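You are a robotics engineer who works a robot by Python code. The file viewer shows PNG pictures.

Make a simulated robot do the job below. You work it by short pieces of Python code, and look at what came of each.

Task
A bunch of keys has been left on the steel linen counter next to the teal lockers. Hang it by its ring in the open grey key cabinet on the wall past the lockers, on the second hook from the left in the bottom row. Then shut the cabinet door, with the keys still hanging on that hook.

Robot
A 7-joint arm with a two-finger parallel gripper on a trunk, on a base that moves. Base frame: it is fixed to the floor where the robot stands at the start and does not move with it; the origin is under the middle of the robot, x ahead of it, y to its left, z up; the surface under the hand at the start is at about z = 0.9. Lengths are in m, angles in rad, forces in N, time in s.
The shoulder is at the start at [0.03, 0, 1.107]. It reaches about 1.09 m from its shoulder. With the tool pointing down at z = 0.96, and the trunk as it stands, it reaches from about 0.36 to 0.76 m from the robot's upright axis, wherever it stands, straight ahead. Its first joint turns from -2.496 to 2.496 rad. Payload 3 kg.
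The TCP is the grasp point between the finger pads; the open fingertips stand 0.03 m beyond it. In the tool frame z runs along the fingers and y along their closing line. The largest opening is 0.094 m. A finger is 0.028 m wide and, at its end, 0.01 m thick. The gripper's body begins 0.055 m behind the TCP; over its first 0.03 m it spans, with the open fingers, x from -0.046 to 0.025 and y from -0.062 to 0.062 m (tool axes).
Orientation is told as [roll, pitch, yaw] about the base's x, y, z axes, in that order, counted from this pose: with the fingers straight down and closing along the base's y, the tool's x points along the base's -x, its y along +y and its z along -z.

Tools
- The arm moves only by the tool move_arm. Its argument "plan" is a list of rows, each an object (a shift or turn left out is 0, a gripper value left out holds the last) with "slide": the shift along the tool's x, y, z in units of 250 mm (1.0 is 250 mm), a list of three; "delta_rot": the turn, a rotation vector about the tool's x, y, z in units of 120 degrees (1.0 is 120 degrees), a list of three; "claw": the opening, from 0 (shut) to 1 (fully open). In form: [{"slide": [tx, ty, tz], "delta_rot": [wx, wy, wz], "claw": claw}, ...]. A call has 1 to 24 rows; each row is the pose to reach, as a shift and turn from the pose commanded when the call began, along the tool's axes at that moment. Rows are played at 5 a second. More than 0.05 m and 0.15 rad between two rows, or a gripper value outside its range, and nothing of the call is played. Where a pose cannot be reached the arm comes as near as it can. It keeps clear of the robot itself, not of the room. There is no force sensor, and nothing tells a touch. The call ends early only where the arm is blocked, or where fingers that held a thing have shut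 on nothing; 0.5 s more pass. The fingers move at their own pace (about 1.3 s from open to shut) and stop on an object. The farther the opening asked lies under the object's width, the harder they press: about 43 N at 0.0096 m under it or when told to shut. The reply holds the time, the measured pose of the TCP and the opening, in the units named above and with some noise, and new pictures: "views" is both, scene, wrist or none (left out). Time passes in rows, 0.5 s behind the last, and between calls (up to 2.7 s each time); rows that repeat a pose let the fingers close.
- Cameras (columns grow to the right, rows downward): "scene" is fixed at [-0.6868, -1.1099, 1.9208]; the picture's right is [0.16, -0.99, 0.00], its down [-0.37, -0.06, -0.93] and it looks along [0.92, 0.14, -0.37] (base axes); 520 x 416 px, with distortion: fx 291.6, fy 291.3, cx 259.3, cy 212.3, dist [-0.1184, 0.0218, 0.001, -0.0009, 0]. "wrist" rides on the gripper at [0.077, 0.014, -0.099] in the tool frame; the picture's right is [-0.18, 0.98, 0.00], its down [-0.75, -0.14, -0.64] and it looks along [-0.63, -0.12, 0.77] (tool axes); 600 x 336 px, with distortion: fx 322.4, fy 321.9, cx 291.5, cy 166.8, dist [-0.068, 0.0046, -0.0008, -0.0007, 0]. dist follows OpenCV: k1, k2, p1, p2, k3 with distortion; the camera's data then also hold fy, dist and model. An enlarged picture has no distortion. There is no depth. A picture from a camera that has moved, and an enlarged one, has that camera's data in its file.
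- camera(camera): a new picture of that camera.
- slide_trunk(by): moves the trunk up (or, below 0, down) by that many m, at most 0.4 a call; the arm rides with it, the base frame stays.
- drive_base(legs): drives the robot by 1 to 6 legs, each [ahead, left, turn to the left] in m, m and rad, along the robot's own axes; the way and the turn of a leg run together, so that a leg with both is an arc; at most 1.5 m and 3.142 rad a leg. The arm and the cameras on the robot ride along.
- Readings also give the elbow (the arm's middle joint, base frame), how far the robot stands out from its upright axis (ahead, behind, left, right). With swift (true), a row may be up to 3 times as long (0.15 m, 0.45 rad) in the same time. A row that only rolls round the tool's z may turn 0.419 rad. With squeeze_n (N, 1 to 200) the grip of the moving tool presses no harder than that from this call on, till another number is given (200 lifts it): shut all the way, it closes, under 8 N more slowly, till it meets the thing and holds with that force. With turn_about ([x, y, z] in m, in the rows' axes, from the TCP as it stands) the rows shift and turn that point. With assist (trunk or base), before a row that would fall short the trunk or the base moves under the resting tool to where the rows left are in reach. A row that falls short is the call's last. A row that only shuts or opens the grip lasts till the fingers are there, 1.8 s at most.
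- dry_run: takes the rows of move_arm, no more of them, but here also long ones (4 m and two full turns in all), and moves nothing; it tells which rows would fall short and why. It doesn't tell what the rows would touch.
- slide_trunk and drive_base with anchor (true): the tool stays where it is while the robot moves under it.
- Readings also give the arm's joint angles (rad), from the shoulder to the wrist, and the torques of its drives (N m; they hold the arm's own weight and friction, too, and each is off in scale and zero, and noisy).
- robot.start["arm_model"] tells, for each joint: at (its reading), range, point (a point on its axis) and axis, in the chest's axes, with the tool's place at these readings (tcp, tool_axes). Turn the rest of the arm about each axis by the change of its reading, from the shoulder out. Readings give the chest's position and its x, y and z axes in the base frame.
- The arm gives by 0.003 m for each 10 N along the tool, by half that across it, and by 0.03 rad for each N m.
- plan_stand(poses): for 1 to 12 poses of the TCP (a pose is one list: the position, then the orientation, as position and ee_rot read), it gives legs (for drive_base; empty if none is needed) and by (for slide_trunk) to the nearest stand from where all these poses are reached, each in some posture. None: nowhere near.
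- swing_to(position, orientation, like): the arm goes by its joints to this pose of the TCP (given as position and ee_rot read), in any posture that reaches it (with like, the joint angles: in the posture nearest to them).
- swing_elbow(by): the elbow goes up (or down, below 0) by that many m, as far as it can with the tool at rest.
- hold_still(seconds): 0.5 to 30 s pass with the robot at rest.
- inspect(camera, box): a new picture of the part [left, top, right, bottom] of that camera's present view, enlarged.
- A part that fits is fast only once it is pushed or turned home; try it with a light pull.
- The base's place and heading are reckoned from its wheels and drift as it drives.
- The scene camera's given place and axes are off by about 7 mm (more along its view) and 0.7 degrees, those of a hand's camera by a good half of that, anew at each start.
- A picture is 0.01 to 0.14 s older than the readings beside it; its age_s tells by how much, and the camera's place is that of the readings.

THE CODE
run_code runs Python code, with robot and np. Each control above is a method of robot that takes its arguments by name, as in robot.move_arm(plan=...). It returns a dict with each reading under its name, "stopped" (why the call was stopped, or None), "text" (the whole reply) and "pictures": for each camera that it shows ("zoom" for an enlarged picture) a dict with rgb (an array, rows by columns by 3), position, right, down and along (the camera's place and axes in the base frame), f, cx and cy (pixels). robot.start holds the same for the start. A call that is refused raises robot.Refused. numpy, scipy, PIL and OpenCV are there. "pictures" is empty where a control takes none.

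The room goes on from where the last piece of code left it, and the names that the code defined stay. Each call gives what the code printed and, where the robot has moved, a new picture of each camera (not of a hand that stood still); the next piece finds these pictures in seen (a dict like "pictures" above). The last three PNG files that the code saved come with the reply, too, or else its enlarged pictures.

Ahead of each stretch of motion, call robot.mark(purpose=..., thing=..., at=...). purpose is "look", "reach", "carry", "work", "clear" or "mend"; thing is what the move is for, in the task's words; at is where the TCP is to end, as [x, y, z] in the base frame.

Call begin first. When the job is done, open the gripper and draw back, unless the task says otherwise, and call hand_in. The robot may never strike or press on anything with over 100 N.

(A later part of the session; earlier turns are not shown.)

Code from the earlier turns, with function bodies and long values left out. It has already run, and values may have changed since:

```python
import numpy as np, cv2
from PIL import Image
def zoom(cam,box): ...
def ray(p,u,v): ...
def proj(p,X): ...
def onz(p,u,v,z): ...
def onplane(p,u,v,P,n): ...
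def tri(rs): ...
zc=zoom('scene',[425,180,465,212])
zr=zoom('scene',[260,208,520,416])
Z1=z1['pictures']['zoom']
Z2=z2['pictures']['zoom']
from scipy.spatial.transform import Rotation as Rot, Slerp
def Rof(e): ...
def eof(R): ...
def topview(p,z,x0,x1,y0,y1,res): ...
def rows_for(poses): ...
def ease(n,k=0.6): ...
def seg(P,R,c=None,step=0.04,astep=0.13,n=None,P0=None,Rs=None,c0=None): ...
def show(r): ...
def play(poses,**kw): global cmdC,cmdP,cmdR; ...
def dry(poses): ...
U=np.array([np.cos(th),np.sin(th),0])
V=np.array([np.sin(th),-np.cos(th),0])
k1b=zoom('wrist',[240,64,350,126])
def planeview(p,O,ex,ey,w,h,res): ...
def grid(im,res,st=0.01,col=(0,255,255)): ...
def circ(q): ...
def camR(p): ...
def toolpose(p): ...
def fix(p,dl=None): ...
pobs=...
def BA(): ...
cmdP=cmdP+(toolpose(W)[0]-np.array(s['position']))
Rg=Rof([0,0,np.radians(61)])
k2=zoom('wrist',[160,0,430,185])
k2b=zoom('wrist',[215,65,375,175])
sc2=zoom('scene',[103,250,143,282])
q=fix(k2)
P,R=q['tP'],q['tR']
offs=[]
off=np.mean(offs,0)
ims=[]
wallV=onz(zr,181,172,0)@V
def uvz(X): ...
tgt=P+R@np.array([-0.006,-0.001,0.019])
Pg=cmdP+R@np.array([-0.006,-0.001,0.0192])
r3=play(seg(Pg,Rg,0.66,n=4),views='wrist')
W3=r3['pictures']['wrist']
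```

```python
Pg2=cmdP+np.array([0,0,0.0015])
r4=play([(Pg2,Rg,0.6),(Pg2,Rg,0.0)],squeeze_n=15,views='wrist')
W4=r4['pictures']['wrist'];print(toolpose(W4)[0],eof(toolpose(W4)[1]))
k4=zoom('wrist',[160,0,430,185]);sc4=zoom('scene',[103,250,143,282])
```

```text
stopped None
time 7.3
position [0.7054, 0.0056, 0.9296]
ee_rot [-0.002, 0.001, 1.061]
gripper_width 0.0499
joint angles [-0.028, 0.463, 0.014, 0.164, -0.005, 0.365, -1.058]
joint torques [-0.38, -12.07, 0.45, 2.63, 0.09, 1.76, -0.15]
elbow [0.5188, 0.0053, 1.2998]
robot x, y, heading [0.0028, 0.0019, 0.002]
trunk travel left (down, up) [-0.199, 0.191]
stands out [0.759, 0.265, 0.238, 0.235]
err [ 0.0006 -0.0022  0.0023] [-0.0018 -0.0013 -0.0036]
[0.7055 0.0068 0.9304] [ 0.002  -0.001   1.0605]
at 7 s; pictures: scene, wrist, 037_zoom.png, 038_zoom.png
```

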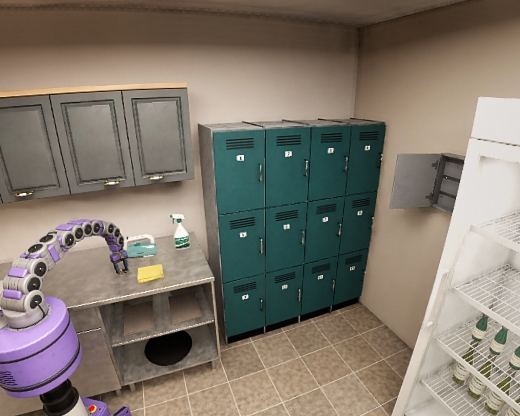

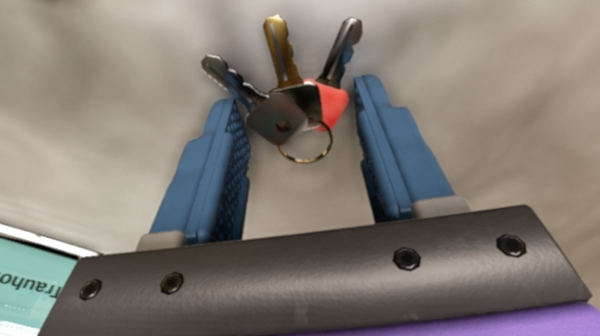

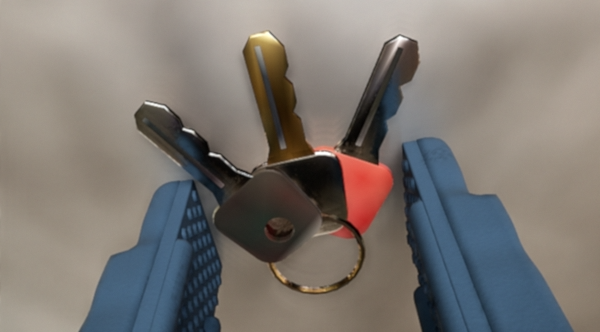

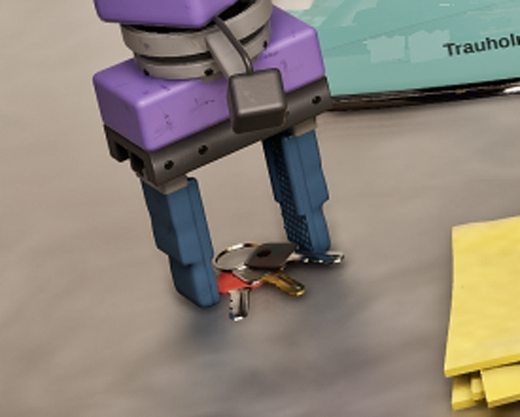

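```python
Pl=cmdP+np.array([-0.008,-0.002,0.045])
robot.mark(purpose='carry',thing='bunch of keys',at=Pl.tolist())
r5=play([(cmdP+[0,0,0.004],Rg,None),(cmdP+[0,0,0.013],Rg,None),(cmdP+[-0.002,0,0.027],Rg,None),(cmdP+[-0.005,-0.001,0.039],Rg,None),(Pl,Rg,None)],views='wrist')
k5=zoom('wrist',[160,0,430,185]);sc5=zoom('scene',[100,243,140,275])
```

```text
stopped None
time 8.8
position [0.6976, 0.0054, 0.974]
ee_rot [-0.002, 0.001, 1.061]
gripper_width 0.05
joint angles [-0.023, 0.424, 0.012, 0.188, -0.009, 0.37, -1.059]
joint torques [0.15, -22.89, 1.14, -4.92, 0.01, 0.04, -0.18]
elbow [0.508, 0.0022, 1.34]
robot x, y, heading [0.0028, 0.0019, 0.002]
trunk travel left (down, up) [-0.199, 0.191]
stands out [0.752, 0.265, 0.238, 0.235]
err [ 0.0008 -0.0004  0.0017] [-0.0018 -0.0013 -0.0036]
at 9 s; pictures: scene, wrist, 041_zoom.png, 042_zoom.png
```

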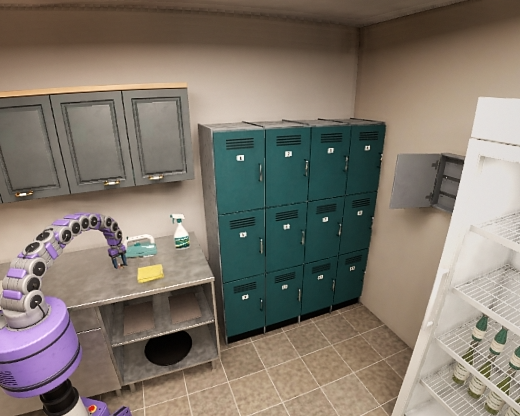

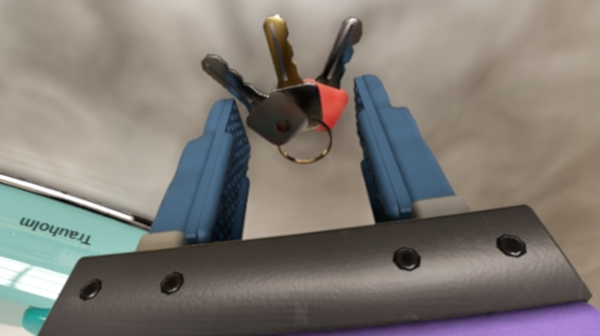

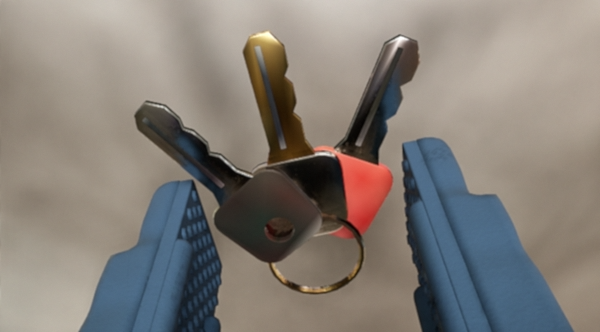

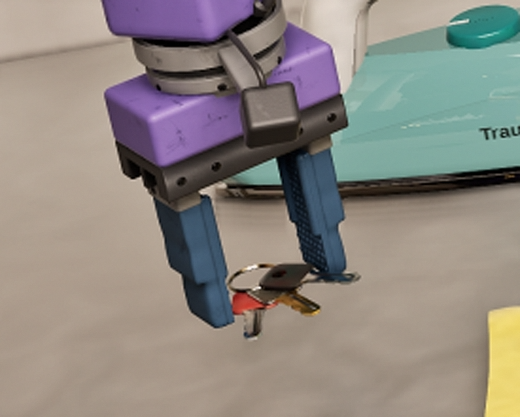

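```python
bl=onplane(zc,157,302,V*(wallV-0.006),V);print('back bottom left',uvz(bl))
fl=onz(zc,90,315,bl[2]);print('front inner bottom left',uvz(fl))
fl2=onplane(zc,90,315,bl,U);print('same by u',uvz(fl2))
fV=fl2@V
for n,uv in dict(hTop=(304,89),hBot=(247,339),cabTL=(308,86),inTL=(314,97)).items(): print(n,uvz(onplane(Z2,*uv,V*fV,V)))
zt=onplane(Z2,304,89,V*fV,V)[2];zb=onplane(Z2,247,339,V*fV,V)[2]
print('door top free',uvz(onz(Z2,93,96,zt)),'bottom free',uvz(onz(Z2,50,350,zb)))
Rh=Rof([0,-np.pi/2,0]);print(Rh)
for x in (0.5,0.55,0.6,0.65,0.7,0.75,0.8,0.85,0.9,0.95,1.0):
    print(x,robot.dry_run(plan=rows_for([(np.array([x,0,1.32]),Rh,None)]))['text'])
```

```text
back bottom left [0.0552 2.4237 1.2603]
front inner bottom left [0.0543 2.3662 1.2603]
same by u [0.0552 2.3675 1.2598]
hTop [0.0721 2.3675 1.609 ]
hBot [0.0668 2.3675 1.2434]
cabTL [0.0675 2.3675 1.6138]
inTL [0.0554 2.3675 1.6008]
door top free [0.1406 2.0552 1.609 ] bottom free [0.1415 2.063  1.2434]
[[-0.  0.  1.]
 [ 0.  1.  0.]
 [-1.  0. -0.]]
0.5 would fall short: row 1 (row 1: joint 4 at its end (1 is at the shoulder); short by 0.137 m and 0.628 rad; no clear posture reaches the last pose from here; it does with the base -0.071 m ahead and 0.071 to the left and the trunk moved by -0.15; with assist the robot looks for a place from which the rows are in reach)
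0.55 would fall short: row 1 (row 1: joint 4 at its end (1 is at the shoulder); short by 0.101 m and 0.489 rad; the last pose is in reach with the trunk moved by -0.15 m; with assist the robot looks for a place from which the rows are in reach)
0.6 would fall short: row 1 (row 1: joint 4 at its end (1 is at the shoulder); short by 0.043 m and 0.209 rad; the last pose is in reach with the trunk moved by -0.1 m; with assist the robot looks for a place from which the rows are in reach)
0.65 every row is in reach
0.7 every row is in reach
0.75 every row is in reach
0.8 every row is in reach
0.85 would fall short: row 1 (row 1: joint 3, 7 at its end (1 is at the shoulder); short by 0.074 m and 0.367 rad; another posture of the arm reaches the last pose; with assist the robot looks for a place from which the rows are in reach)
0.9 every row is in reach
0.95 every row is in reach
1.0 would fall short: row 1 (row 1: the arm can't take that pose from this posture; short by 0.018 m and 0.07 rad; no clear posture reaches the last pose from here; it does with the base 0.1 m ahead and 0.0 to the left; with assist the robot looks for a place from which the rows are in reach)
at 9 s; pictures: scene, wrist
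```

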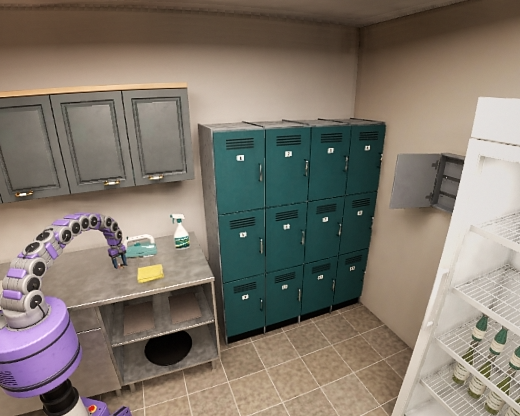

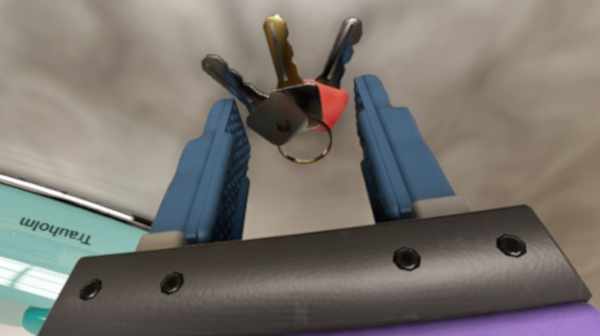

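```python
q=fix(k5);P,R=q['tP'],q['tR']
def intool(q,uv,z): return q['tR'].T@(onplane(q,*uv,q['tP']+q['tR'][:,2]*z,q['tR'][:,2])-q['tP'])
pts=np.array([intool(q,uv,0.0253) for uv in [(272,266),(287,283),(312,290),(340,284),(358,266),(361,247),(350,227),(328,216)]])
c,rr,res=circ(pts[:,:2]);print(c,rr,res)
ringT=np.r_[c,0.0253]
for uv,z in (((140,104),0.0215),((258,33),0.0243),((406,37),0.0273)):
    t=intool(q,uv,z);print(t,np.degrees(np.arctan2(t[1]-c[1],t[0]-c[0])))
Image.fromarray(grid(planeview(q,P+R@ringT,R[:,1],-R[:,0],0.08,0.08,0.00012),0.00012,0.005)).save('ring.png')
Rc=Rh@Rot.from_rotvec([0,0,np.radians(4)]).as_matrix()
path=seg([0.68,0,1.32],Rc,n=20)
print(robot.dry_run(plan=rows_for(path))['text'])
b=zoom('scene',[0,316,160,416]);Image.fromarray(b['rgb']).save('base.png')
```

```text
[-0.0111  0.0009] 0.012230092436996663 [-0.0001  0.0001 -0.      0.     -0.     -0.      0.      0.    ]
[ 0.0371 -0.0291  0.0215] -31.90217958469013
[ 0.0455 -0.0017  0.0243] -2.6246197324165936
[0.0385 0.0277 0.0273] 28.42573987662737
every row is in reach
at 9 s; pictures: scene, wrist, ring.png, base.png
```

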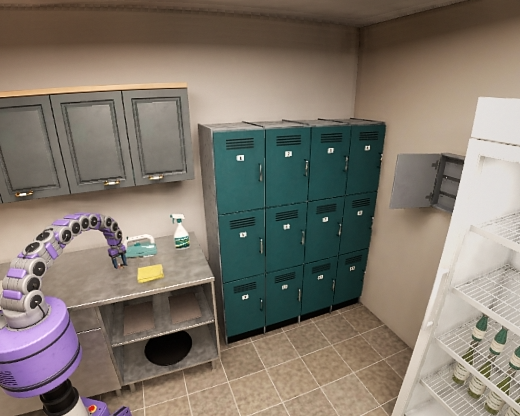

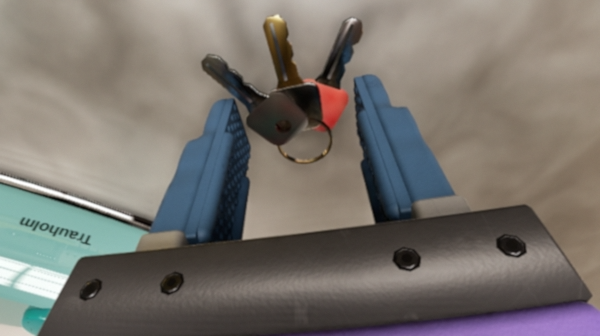

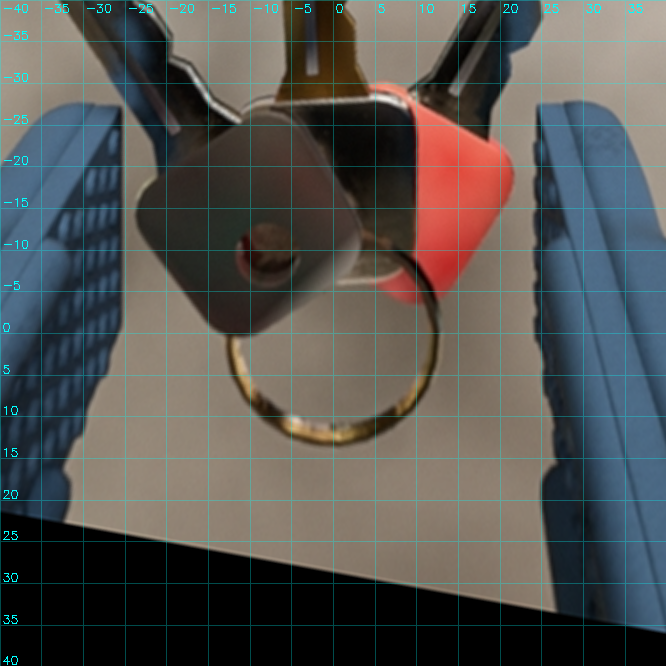

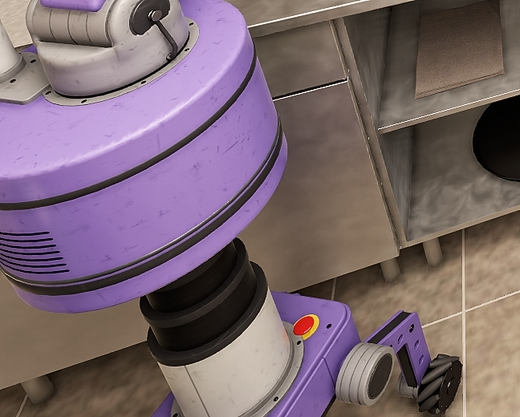

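```python
Rc=Rh@Rot.from_rotvec([0,0,np.radians(2)]).as_matrix()
robot.mark(purpose='carry',thing='bunch of keys',at=[0.67,0,1.32])
r6=play(seg([0.67,0,1.32],Rc,n=19),views='wrist')
k6=zoom('wrist',[160,0,430,185])
```

```text
stopped stopped in row 4: the held thing left the tool; the commanded pose is now the measured one
time 10.2
position [0.6937, 0.0036, 1.0163]
ee_rot [-0.091, -0.179, 0.967]
gripper_width 0.0321
joint angles [-0.037, 0.356, 0.059, 0.274, 0.07, 0.267, -1.077]
joint torques [0.57, -21.38, 0.62, -4.1, 0.05, -0.26, -0.11]
elbow [0.474, -0.014, 1.3974]
robot x, y, heading [0.0027, 0.0019, 0.002]
trunk travel left (down, up) [-0.199, 0.191]
stands out [0.737, 0.265, 0.238, 0.235]
err [ 0.0237  0.0036 -0.3037] [-0.7507  1.2251  0.7496]
at 11 s; pictures: scene, wrist, 060_zoom.png
```

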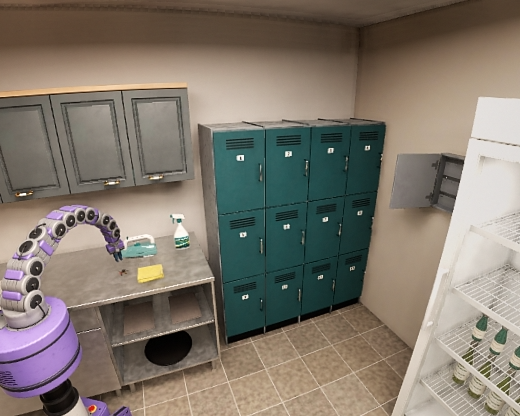

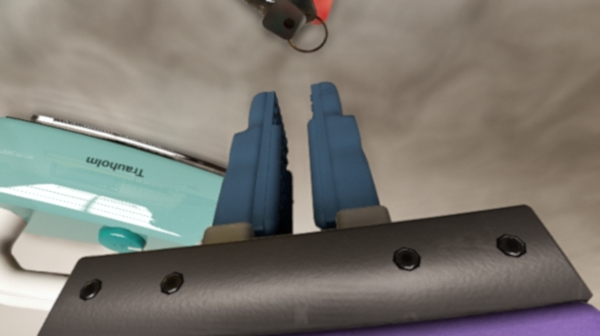

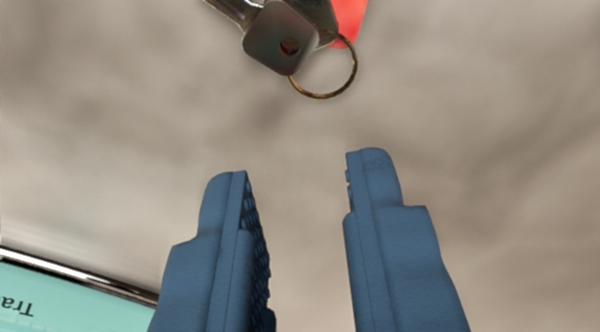

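```python
W6=seen['wrist']
cmdP,cmdR=toolpose(W6);cmdP=(cmdP+np.array(r6['position']))/2;print(cmdP,eof(cmdR))
sc6=zoom('scene',[111,260,135,279]);k6b=zoom('wrist',[230,0,350,68])
a=k4['rgb'].astype(float).mean(2);b=k5['rgb'].astype(float).mean(2)
im=np.stack([a,b,b],2).clip(0,255).astype(np.uint8)
Image.fromarray(cv2.resize(im[20:310,110:480],None,fx=3,fy=3,interpolation=cv2.INTER_CUBIC)).save('cmp.png')
Image.fromarray(sc6['rgb']).save('sc6.png');Image.fromarray(k6b['rgb']).save('k6b.png')
print(r6['text'])
```

```text
[0.6933 0.0044 1.0165] [-0.089  -0.1766  0.9674]
time: 10.2
position: [0.6937, 0.0036, 1.0163]
ee_rot: [-0.091, -0.179, 0.967]
gripper_width: 0.0321
joint angles: [-0.037, 0.356, 0.059, 0.274, 0.07, 0.267, -1.077]
joint torques: [0.57, -21.38, 0.62, -4.1, 0.05, -0.26, -0.11]
elbow: [0.474, -0.014, 1.3974]
joints allow a turn about the tool's z of: [4.014, -1.92]
trunk travel left (down, up): [-0.199, 0.191]
robot x, y, heading: [0.0027, 0.0019, 0.002]
stands out: [0.737, 0.265, 0.238, 0.235]
chest position: [0.0038, 0.0005, 1.1929]
chest axes: [[1.0, 0.0, -0.003], [0.0, 1.0, -0.0005], [0.003, 0.0005, 1.0]]
stopped in row 4: the held thing left the tool; the commanded pose is now the measured one
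at 12 s; pictures: cmp.png, sc6.png, k6b.png
```

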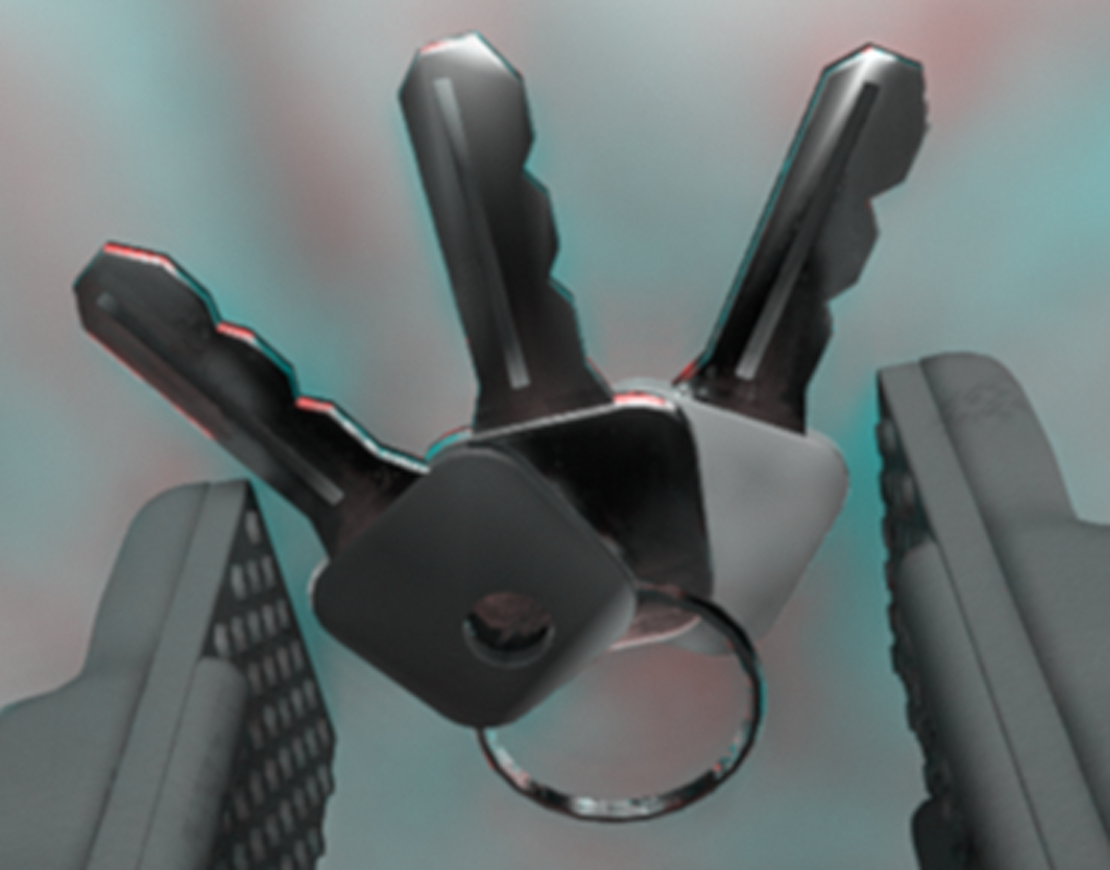

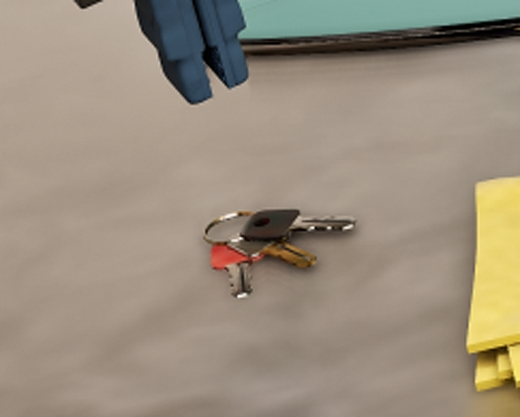

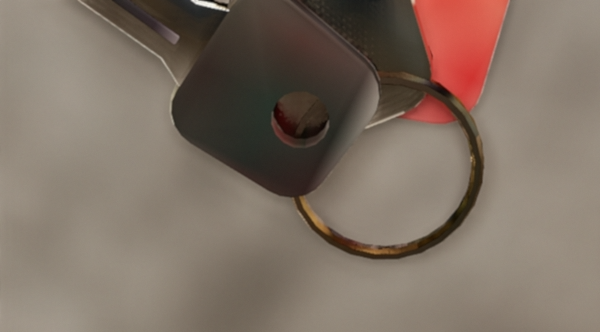

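```python
q=fix(k6b)
pts=np.array([onz(q,*uv,0.905) for uv in [(298,200),(318,231),(372,252),(430,239),(466,205),(477,160),(460,107),(390,76)]])
c6,rr,res=circ(pts[:,:2]);print(c6,rr,res)
offn=off/sc2['f']
def sfix(p,uv): return np.array(uv)-offn*p['f']
for n,uv,z in (('black',(356,222),0.9089),('brass',(316,263),0.906),('red',(241,296),0.9031),('hole',(262,222),0.9094)):
    X=onz(sc6,*sfix(sc6,uv),z);print(n,X,np.degrees(np.arctan2(*(c6-X[:2])[::-1])),np.linalg.norm(X[:2]-c6))
print(onz(q,300,119,0.9094))
q=fix(k5);P,R=q['tP'],q['tR']
Rk=R@Rot.from_rotvec([0,0,np.radians(-2)]).as_matrix()
Image.fromarray(grid(planeview(q,P+R@ringT+Rk[:,0]*0.02,Rk[:,1],-Rk[:,0],0.09,0.09,0.0001),0.0001,0.005)).save('ring.png')
g=zoom('wrist',[200,60,400,200]);Image.fromarray(g['rgb']).save('g.png')
Image.fromarray(np.hstack([cv2.resize(p['rgb'][a:a+150,170:380],None,fx=3,fy=3,interpolation=cv2.INTER_CUBIC) for p,a in ((sc4,190),(sc5,210))])).save('s45.png')
```

```text
[0.7004 0.0134] 0.012485482482821855 [-0.0001  0.0003 -0.     -0.0002 -0.     -0.      0.0003 -0.0002]
black [ 0.7109 -0.0425  0.9089] 100.64105577985217 0.05686480289589783
brass [ 0.681  -0.0408  0.906 ] 70.35495275219616 0.0575538580514215
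red [ 0.6554 -0.0197  0.9031] 36.32472267197019 0.055786685730511584
hole [0.7034 0.0001 0.9094] 102.86184848566222 0.013575063942606158
[ 0.7017 -0.0003  0.9094]
at 12 s; pictures: ring.png, g.png, s45.png
```

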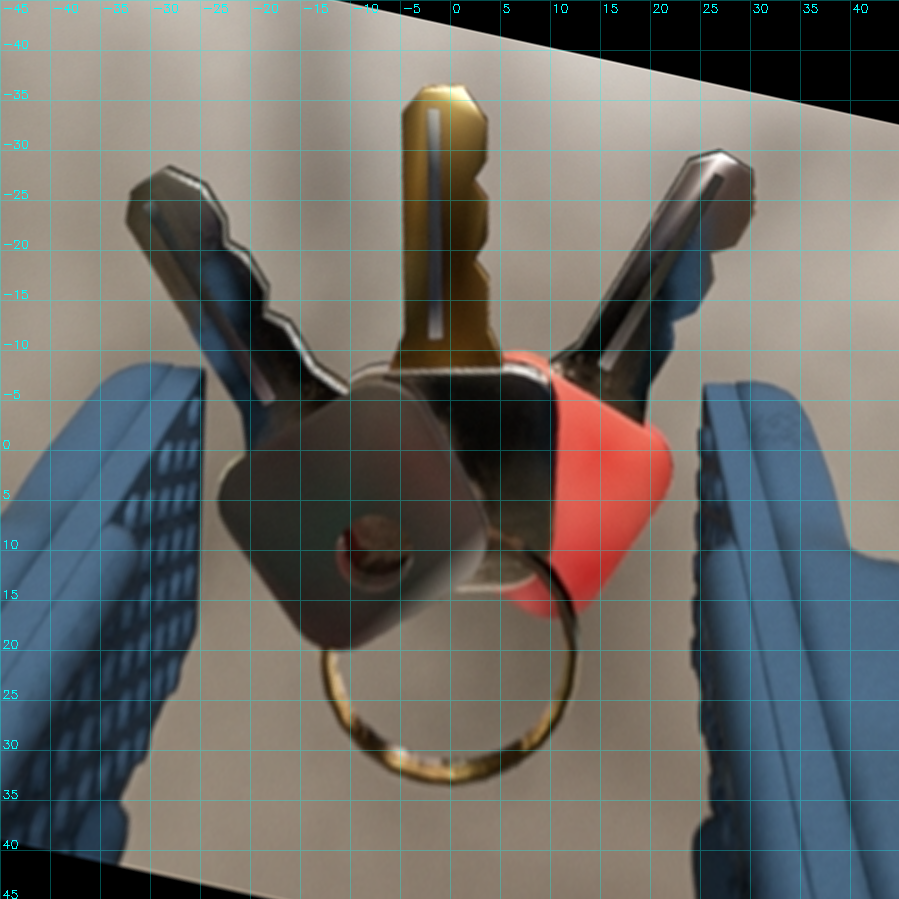

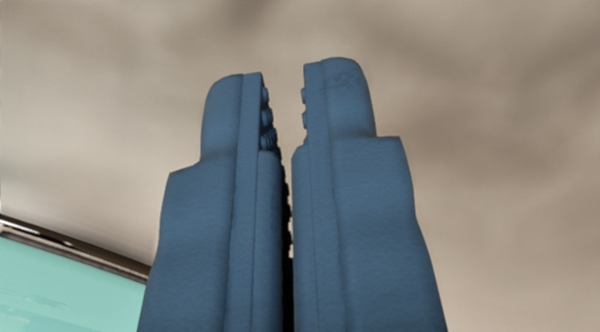

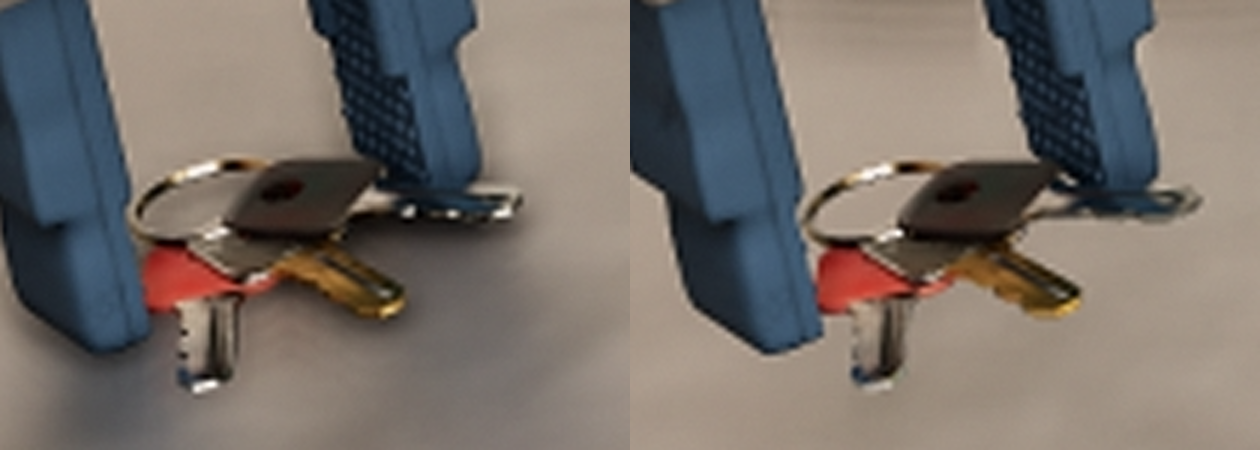

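```python
Rg=Rof([0,0,np.radians(70.5)])
G=np.r_[c6,0.93]+Rg[:,0]*0.012;print(G)
robot.mark(purpose='mend',thing='bunch of keys',at=G.tolist())
path=[(p,R_,0.7) for p,R_,c in seg(G+[0,0,0.018],Rg,n=7)]
r7=play(path,squeeze_n=200,views='wrist')
k7=zoom('wrist',[160,0,430,185]);q=fix(k7);P,R=q['tP'],q['tR'];print(P,eof(R))
def padview(q,z,name):
    P,R=q['tP'],q['tR']
    im=grid(planeview(q,P+R[:,2]*z,R[:,1],-R[:,0],0.11,0.11,0.00015),0.00015)
    h=im.shape[0]
    for x in(-0.014,0.014):cv2.line(im,(0,int(h/2+x/0.00015)),(h,int(h/2+x/0.00015)),(255,0,0),1)
    Image.fromarray(im).save(name)
padview(q,P[2]-0.906,'top7.png')
```

```text
[0.6964 0.002  0.93  ]
stopped None
time 13.6
position [0.6968, 0.0014, 0.947]
ee_rot [0.0, 0.0, 1.231]
gripper_width 0.0659
joint angles [-0.009, 0.442, 0.005, 0.187, -0.003, 0.356, -1.232]
joint torques [0.25, -21.88, 1.35, -4.76, 0.05, 0.24, -0.13]
elbow [0.5131, 0.0014, 1.3224]
robot x, y, heading [0.0028, 0.0019, 0.002]
trunk travel left (down, up) [-0.199, 0.191]
stands out [0.751, 0.265, 0.238, 0.235]
err [ 0.0004 -0.0006 -0.001 ] [ 0.     -0.      0.0005]
[0.6959 0.0029 0.9486] [-0.0001  0.0005  1.2311]
at 14 s; pictures: scene, wrist, top7.png
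```

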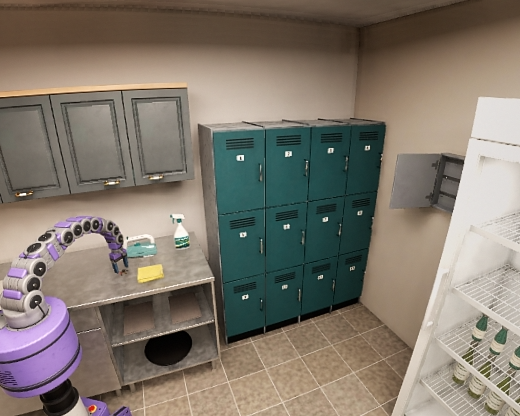

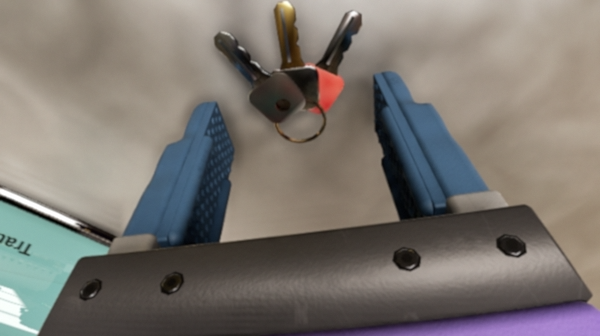

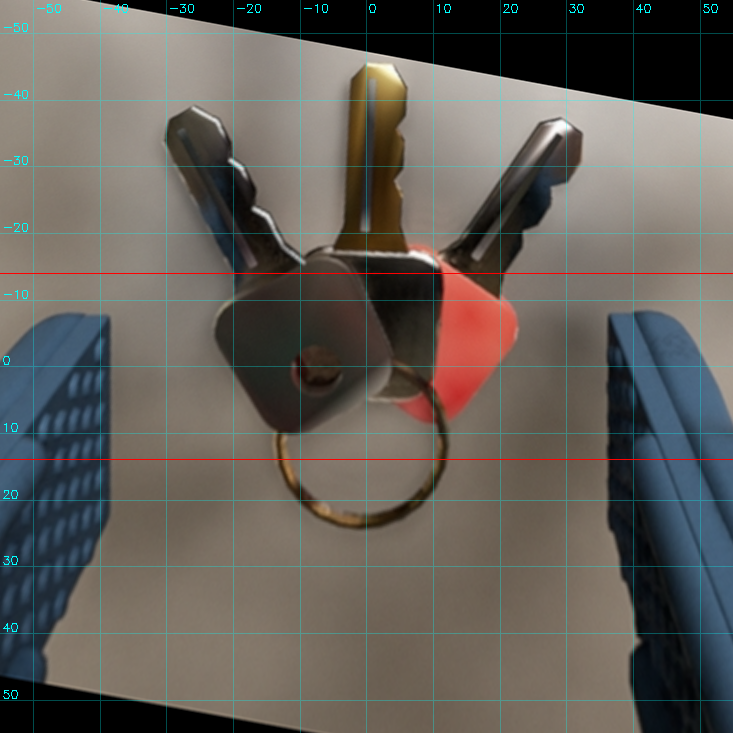

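```python
Pg=cmdP+np.array([0,0,-0.0187])
r8=play(seg(Pg,Rg,0.66,n=4)+[(Pg,Rg,0.62),(Pg,Rg,0.0)],views='wrist')
k8=zoom('wrist',[160,0,430,185]);q=fix(k8);print(q['tP'],eof(q['tR']))
padview(q,0.0253,'top8.png')
sc8=zoom('scene',[108,254,138,278]);Image.fromarray(sc8['rgb']).save('sc8.png')
```

```text
stopped None
time 16.1
position [0.6991, 0.0022, 0.9324]
ee_rot [-0.002, 0.002, 1.229]
gripper_width 0.0239
joint angles [-0.009, 0.452, 0.003, 0.182, -0.003, 0.351, -1.229]
joint torques [0.38, -13.44, 1.32, 0.34, -0.09, 0.63, -0.17]
elbow [0.5136, 0.0011, 1.3106]
robot x, y, heading [0.0028, 0.0019, 0.002]
trunk travel left (down, up) [-0.199, 0.191]
stands out [0.751, 0.265, 0.238, 0.235]
err [0.0027 0.0002 0.0031] [-0.0026 -0.0012 -0.0015]
[0.6974 0.0043 0.9332] [-0.0034  0.0005  1.2307]
at 16 s; pictures: scene, wrist, top8.png, sc8.png
```

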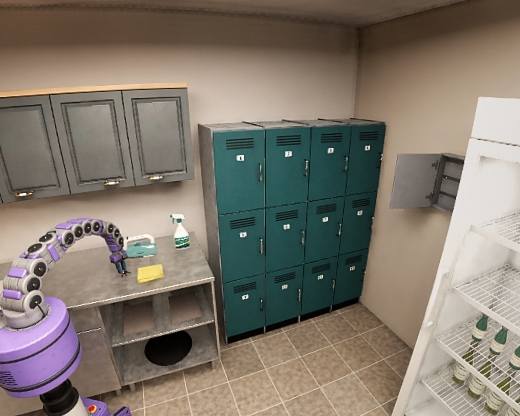

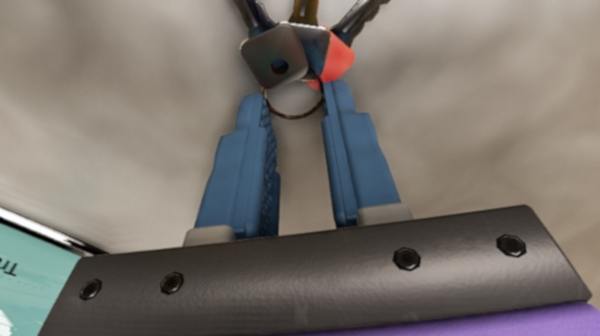

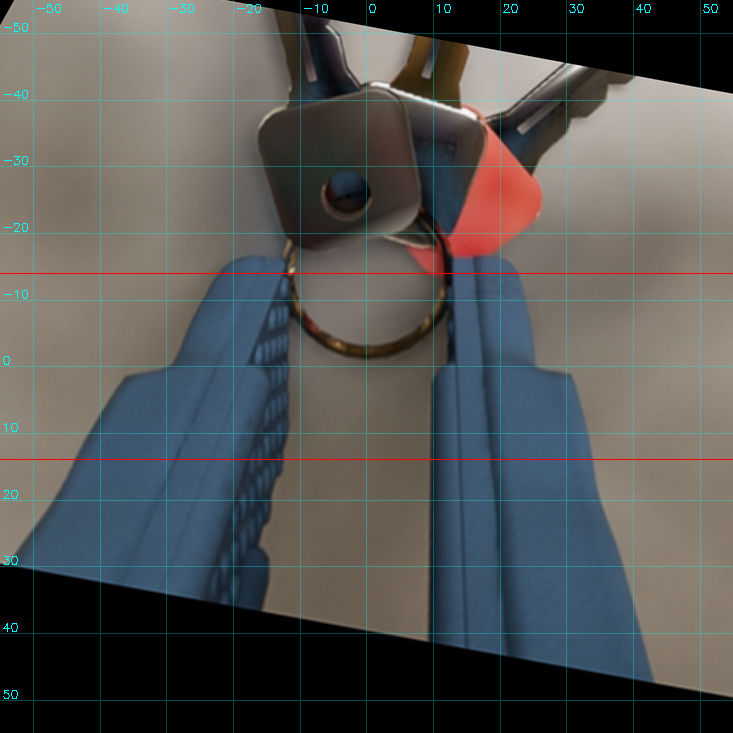

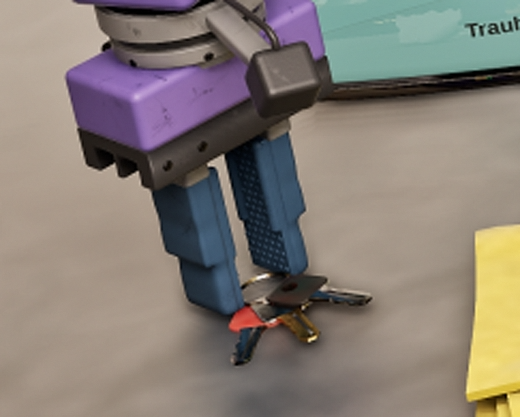

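```python
P,R=q['tP'],q['tR']
ringW=P+R@np.array([0.0125,0.0002,0.0287]);print(ringW)
Rg2=Rof([0,0,np.radians(54)])
G=np.r_[ringW[:2],0.932]-Rg2[:,0]*0.0115
robot.mark(purpose='mend',thing='bunch of keys',at=G.tolist())
up=np.r_[cmdP[:2]+[0.001,0.001],0.9338]
path=[(up,Rg,None),(up,Rg,0.42)]+seg(G,Rg2,0.42,n=3,P0=up,Rs=Rg,c0=0.42)
path[2]=(np.r_[path[2][0][:2],0.9342],path[2][1],0.42);path[3]=(np.r_[path[3][0][:2],0.9338],path[3][1],0.42)
r9=play(path,views='wrist')
k9=zoom('wrist',[180,0,410,150]);q=fix(k9);print(q['tP'],eof(q['tR']))
def padview(q,z,name,x0=0.0,w=0.11,res=0.00015,st=0.01):
    P,R=q['tP'],q['tR']
    im=grid(planeview(q,P+R[:,2]*z+R[:,0]*x0,R[:,1],-R[:,0],w,w,res),res,st)
    h=im.shape[0]
    for x in(-0.014,0.014):cv2.line(im,(0,int(h/2+(x+x0)/res)),(h,int(h/2+(x+x0)/res)),(255,0,0),1)
    Image.fromarray(im).save(name)
padview(q,q['tP'][2]-0.905,'top9.png',0.014,0.07,0.0001,0.005)
sc9=zoom('scene',[108,254,138,278]);Image.fromarray(sc9['rgb']).save('sc9.png')
```

```text
[ 0.6931 -0.0075  0.9045]
stopped None
time 17.6
position [0.7005, 0.0025, 0.9301]
ee_rot [-0.004, 0.002, 0.943]
gripper_width 0.04
joint angles [-0.054, 0.456, 0.038, 0.176, -0.019, 0.356, -0.953]
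joint torques [-0.25, -22.97, 1.03, -1.49, -0.08, -0.95, -0.19]
elbow [0.5155, 0.0025, 1.3089]
robot x, y, heading [0.0028, 0.0019, 0.002]
trunk travel left (down, up) [-0.199, 0.191]
stands out [0.754, 0.265, 0.238, 0.235]
err [ 0.0007  0.0007 -0.0019] [-0.004  -0.0021  0.0005]
[0.7001 0.0019 0.9331] [-0.0031  0.0012  0.9422]
at 18 s; pictures: scene, wrist, top9.png, sc9.png
```

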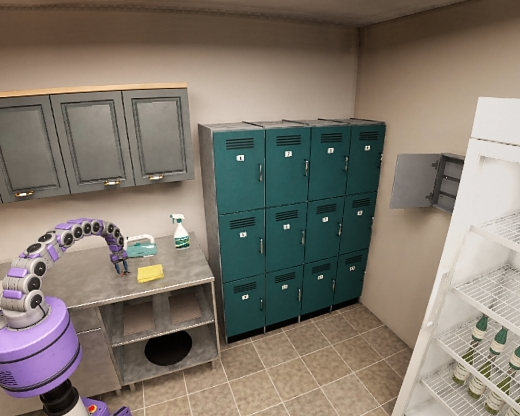

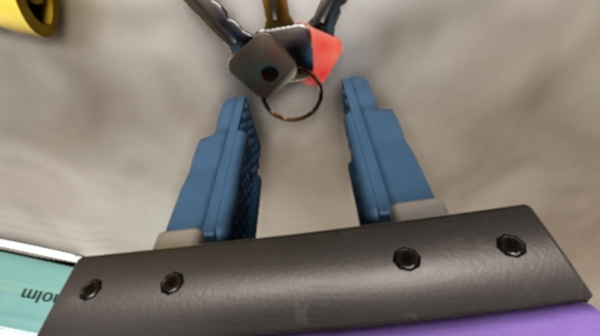

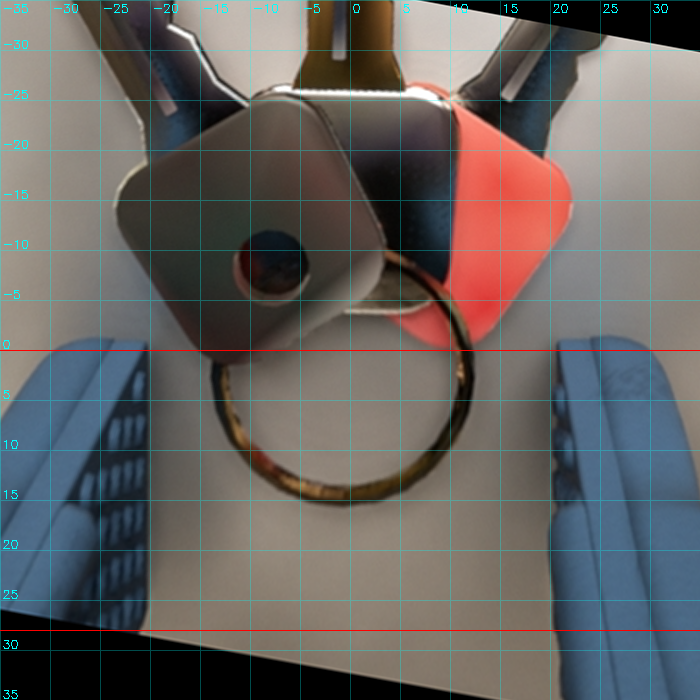

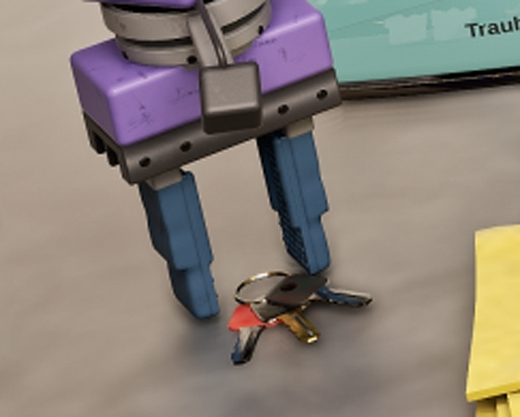

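```python
def toolview(p,z,x0=0.014,w=0.07,res=0.0001):
    q=fix(p);P,R=q['tP'],q['tR'];return planeview(q,P+R[:,2]*z+R[:,0]*x0,R[:,1],-R[:,0],w,w,res)
A=cv2.cvtColor(toolview(k4,0.0253,x0=-0.0111),cv2.COLOR_RGB2GRAY);B=cv2.cvtColor(toolview(k9,0.0253,x0=0.0128),cv2.COLOR_RGB2GRAY)
from scipy.ndimage import map_coordinates,gaussian_filter
def ringfit(I,c0):
    I=gaussian_filter(I.astype(float),1.5);pts=[]
    for a in np.radians(np.arange(0,172,4)):
        r=np.arange(118,145,0.25);v=map_coordinates(I,[c0[1]+r*np.sin(a),c0[0]+r*np.cos(a)],order=1)
        g=np.gradient(v);i=g.argmax();pts.append([c0[0]+r[i]*np.cos(a),c0[1]+r[i]*np.sin(a)])
    pts=np.array(pts);c,r,e=circ(pts);k=abs(e)<2*e.std();c,r,e=circ(pts[k]);return c,r,e.std()
print(ringfit(A,(359,350)),ringfit(B,(346,350)))
Image.fromarray(np.stack([np.roll(A,-13,1),B,B],2)).save('cmp.png')
```

```text
(array([358.5202, 356.7577]), np.float64(128.3075992336275), np.float64(0.7491896127345556)) (array([344.8373, 348.1685]), np.float64(128.00920733506638), np.float64(0.4605547763382024))
at 18 s; pictures: cmp.png
```

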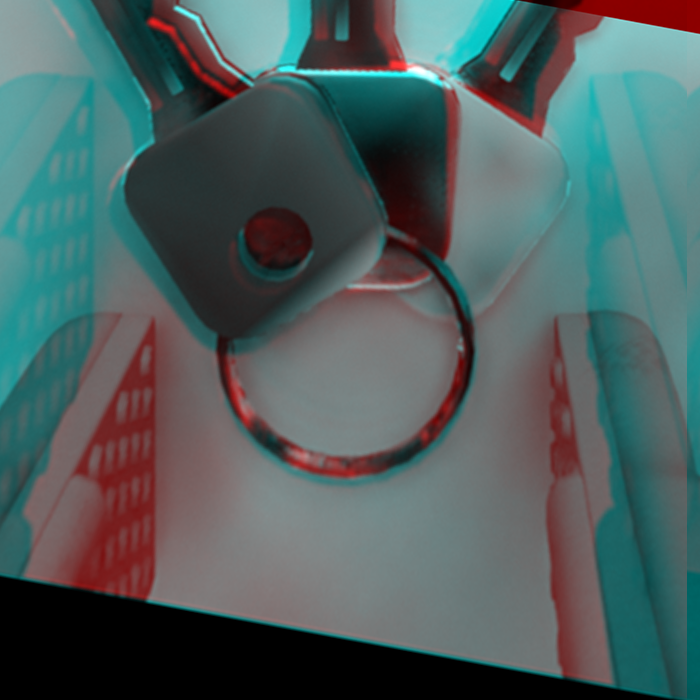

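```python
P,R=q['tP'],q['tR']
Rg3=Rof([0,0,np.radians(52)])
piv=cmdP+cmdR@np.array([0.013,-0.0005,0])
G=piv-Rg3[:,0]*0.0115+np.array([0,0,-0.0003])
r10=play([(G,Rg3,0.33),(G,Rg3,0.33)],views='wrist')
k10=zoom('wrist',[180,0,410,150]);q=fix(k10);print(q['tP'],eof(q['tR']))
B=cv2.cvtColor(toolview(k10,0.0253,x0=0.0115),cv2.COLOR_RGB2GRAY);print(ringfit(B,(350,350)))
padview(q,0.028,'top10.png',0.014,0.07,0.0001,0.005)
```

```text
stopped None
time 18.3
position [0.7003, 0.0003, 0.9326]
ee_rot [-0.001, 0.004, 0.907]
gripper_width 0.0311
joint angles [-0.058, 0.456, 0.044, 0.175, -0.023, 0.356, -0.922]
joint torques [0.44, -21.45, 1.23, -4.54, -0.05, 0.2, -0.19]
elbow [0.5122, 0.0044, 1.3062]
robot x, y, heading [0.0028, 0.0019, 0.002]
trunk travel left (down, up) [-0.199, 0.191]
stands out [0.753, 0.265, 0.238, 0.235]
err [0.0006 0.0002 0.0009] [-0.0038  0.0017 -0.0006]
[0.6998 0.0005 0.9327] [-0.0025  0.0025  0.9059]
(array([359.4874, 343.8119]), np.float64(129.04618432087415), np.float64(0.3965583074337935))
at 18 s; pictures: scene, wrist, top10.png
```

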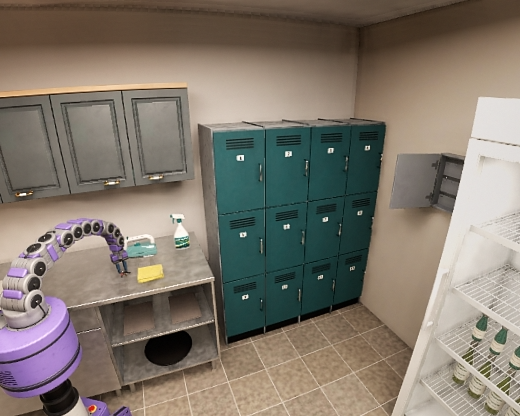

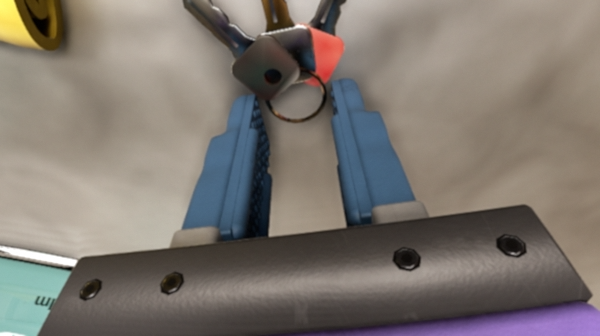

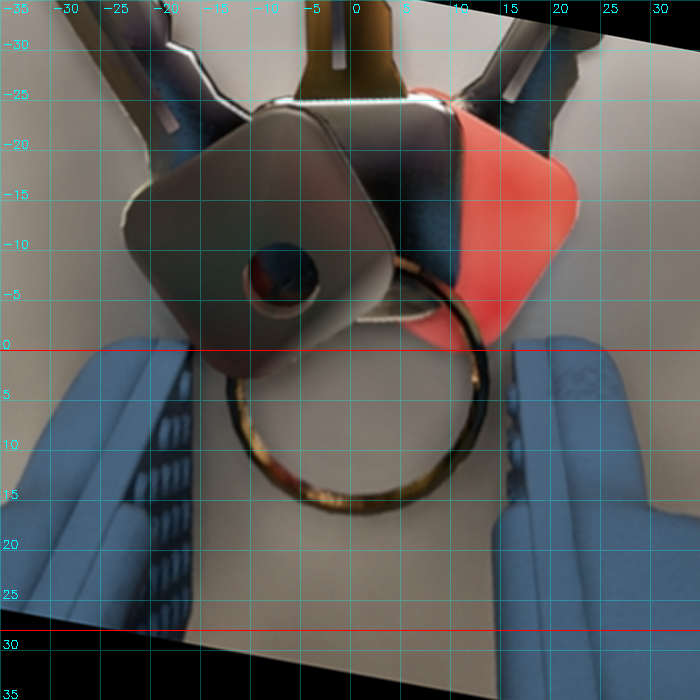

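```python
G=cmdP+np.array([0,0,-0.001])+Rg3[:,0]*0.0003
r11=play([(G,Rg3,None),(G,Rg3,0.0)],squeeze_n=15,views='wrist')
k11=zoom('wrist',[180,0,410,150]);q=fix(k11);print(q['tP'],eof(q['tR']))
B=cv2.cvtColor(toolview(k11,0.0253,x0=0.0115),cv2.COLOR_RGB2GRAY);print(ringfit(B,(350,350)))
padview(q,0.0253,'top11.png',0.014,0.07,0.0001,0.005)
sc11=zoom('scene',[108,254,138,278]);Image.fromarray(sc11['rgb']).save('sc11.png')
```

```text
stopped None
time 19.6
position [0.7001, 0.0002, 0.9326]
ee_rot [0.002, -0.004, 0.907]
gripper_width 0.0248
joint angles [-0.058, 0.456, 0.044, 0.176, -0.016, 0.356, -0.929]
joint torques [0.73, -21.15, 1.26, -1.19, -0.21, -0.68, -0.13]
elbow [0.5137, 0.0011, 1.3094]
robot x, y, heading [0.0028, 0.0019, 0.002]
trunk travel left (down, up) [-0.199, 0.191]
stands out [0.753, 0.265, 0.238, 0.235]
err [0.0006 0.0003 0.0019] [ 0.0044 -0.0009 -0.0006]
[ 0.6988 -0.0003  0.9327] [ 0.0047 -0.0039  0.9049]
(array([349.3196, 337.6467]), np.float64(134.47856389811545), np.float64(7.413266670767209))
at 20 s; pictures: scene, wrist, top11.png, sc11.png
```

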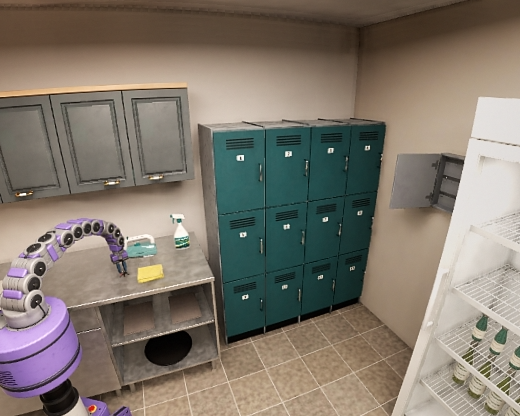

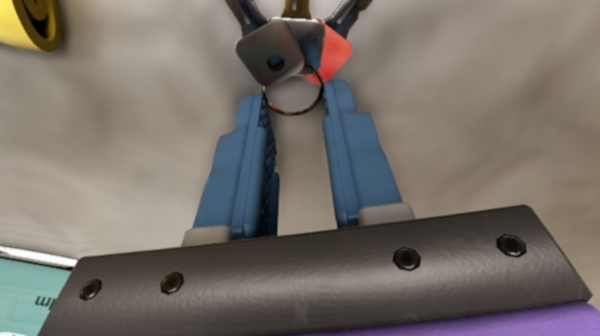

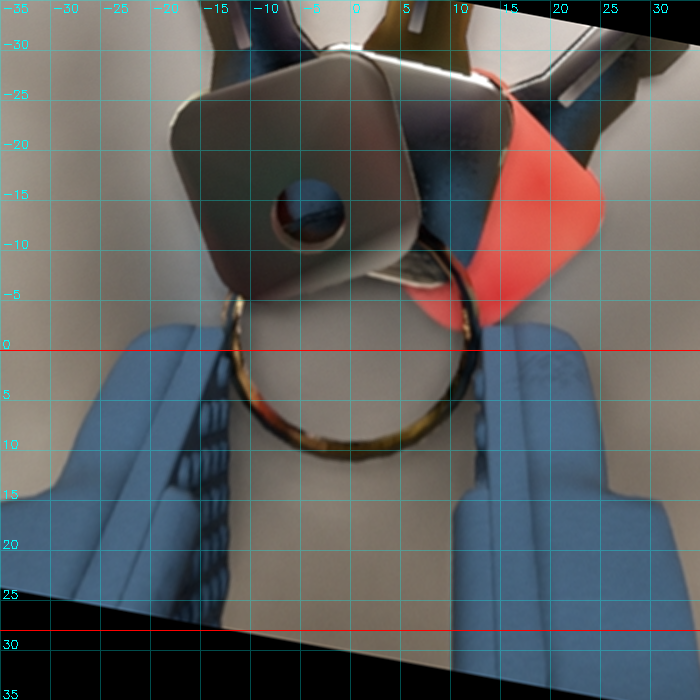

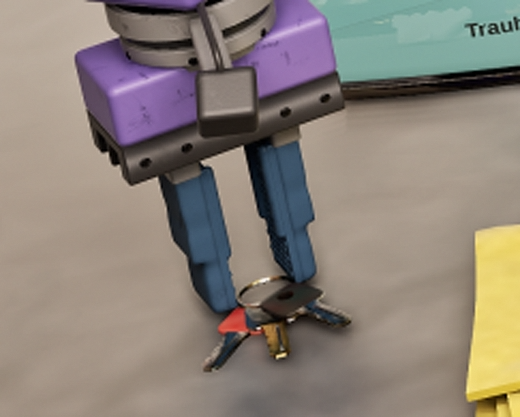

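```python
P,R=q['tP'],q['tR']
ringW=P+R@np.array([0.0157,0.0,0.0253]);kd=R@np.array([np.cos(np.radians(14)),np.sin(np.radians(14)),0]);print(ringW,kd)
Xb=onz(sc11,*sfix(sc11,(281,358)),0.906);Xr=onz(sc11,*sfix(sc11,(264,292)),0.9051);print(Xb,Xr,(Xb-Xr)/np.linalg.norm(Xb-Xr))
yaw=np.arctan2(-kd[0],kd[1]);print(np.degrees(yaw))
Ra=Rof([0,0,yaw]);Ga=np.r_[(ringW+kd*0.0218)[:2],0.949]
print('iron',uvz(onz(Z1,182,152,0.9)),uvz(onz(Z1,420,133,0.9)),uvz(Ga))
up=cmdP+np.array([0,0,0.018])
path=[(cmdP,cmdR,0.38),(cmdP+[0,0,0.009],cmdR,0.5),(up,cmdR,0.65)]+[(p,R_,1.0) for p,R_,c in seg(Ga,Ra,n=7,P0=up)]
print(robot.dry_run(plan=rows_for(path+[(Ga-[0,0,0.019],Ra,None)]))['text'])
for n,uv in dict(stemtop=(323,210),bend=(314,239),low=(300,246),tip=(291,234)).items(): print(n,uvz(onplane(zc,*uv,U*-0.0298,U)))
```

```text
[ 0.6891 -0.0125  0.9074] [-0.7897 -0.6135 -0.0027]
[ 0.6446 -0.0474  0.906 ] [ 0.6929 -0.0072  0.9051] [-0.7692 -0.6388  0.0143]
127.84632712275928
iron [0.7803 0.3204 0.9   ] [0.7235 0.5719 0.9   ] [0.5626 0.3682 0.949 ]
every row is in reach
stemtop [-0.0298  2.4161  1.3453]
bend [-0.0298  2.4151  1.3281]
low [-0.0298  2.4047  1.3253]
tip [-0.0298  2.3941  1.3338]
at 20 s; pictures: scene, wrist
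```

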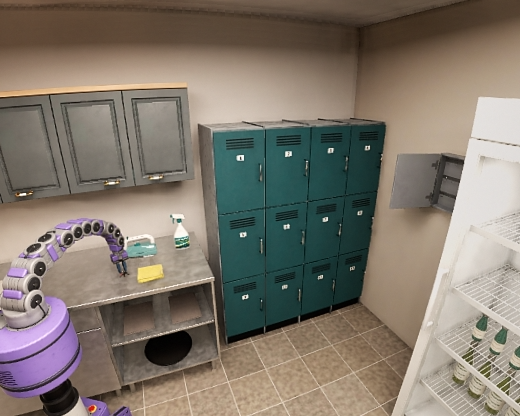

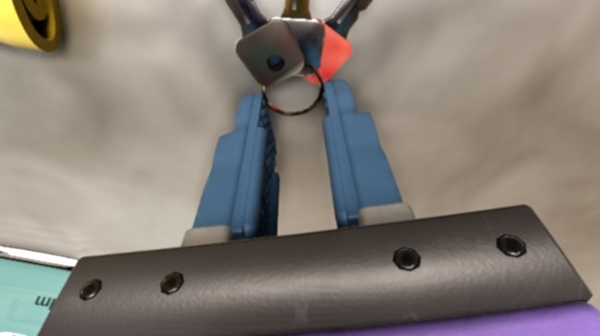

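```python
c1=zoom('scene',[430,188,458,210])
big=cv2.resize(c1['rgb'],None,fx=2,fy=2,interpolation=cv2.INTER_CUBIC)
big=(np.clip(big/140.,0,1)**0.8*255).astype(np.uint8)
Image.fromarray(big).save('cab.png');print(c1['f'])
```

```text
3894.6
at 20 s; pictures: cab.png
```

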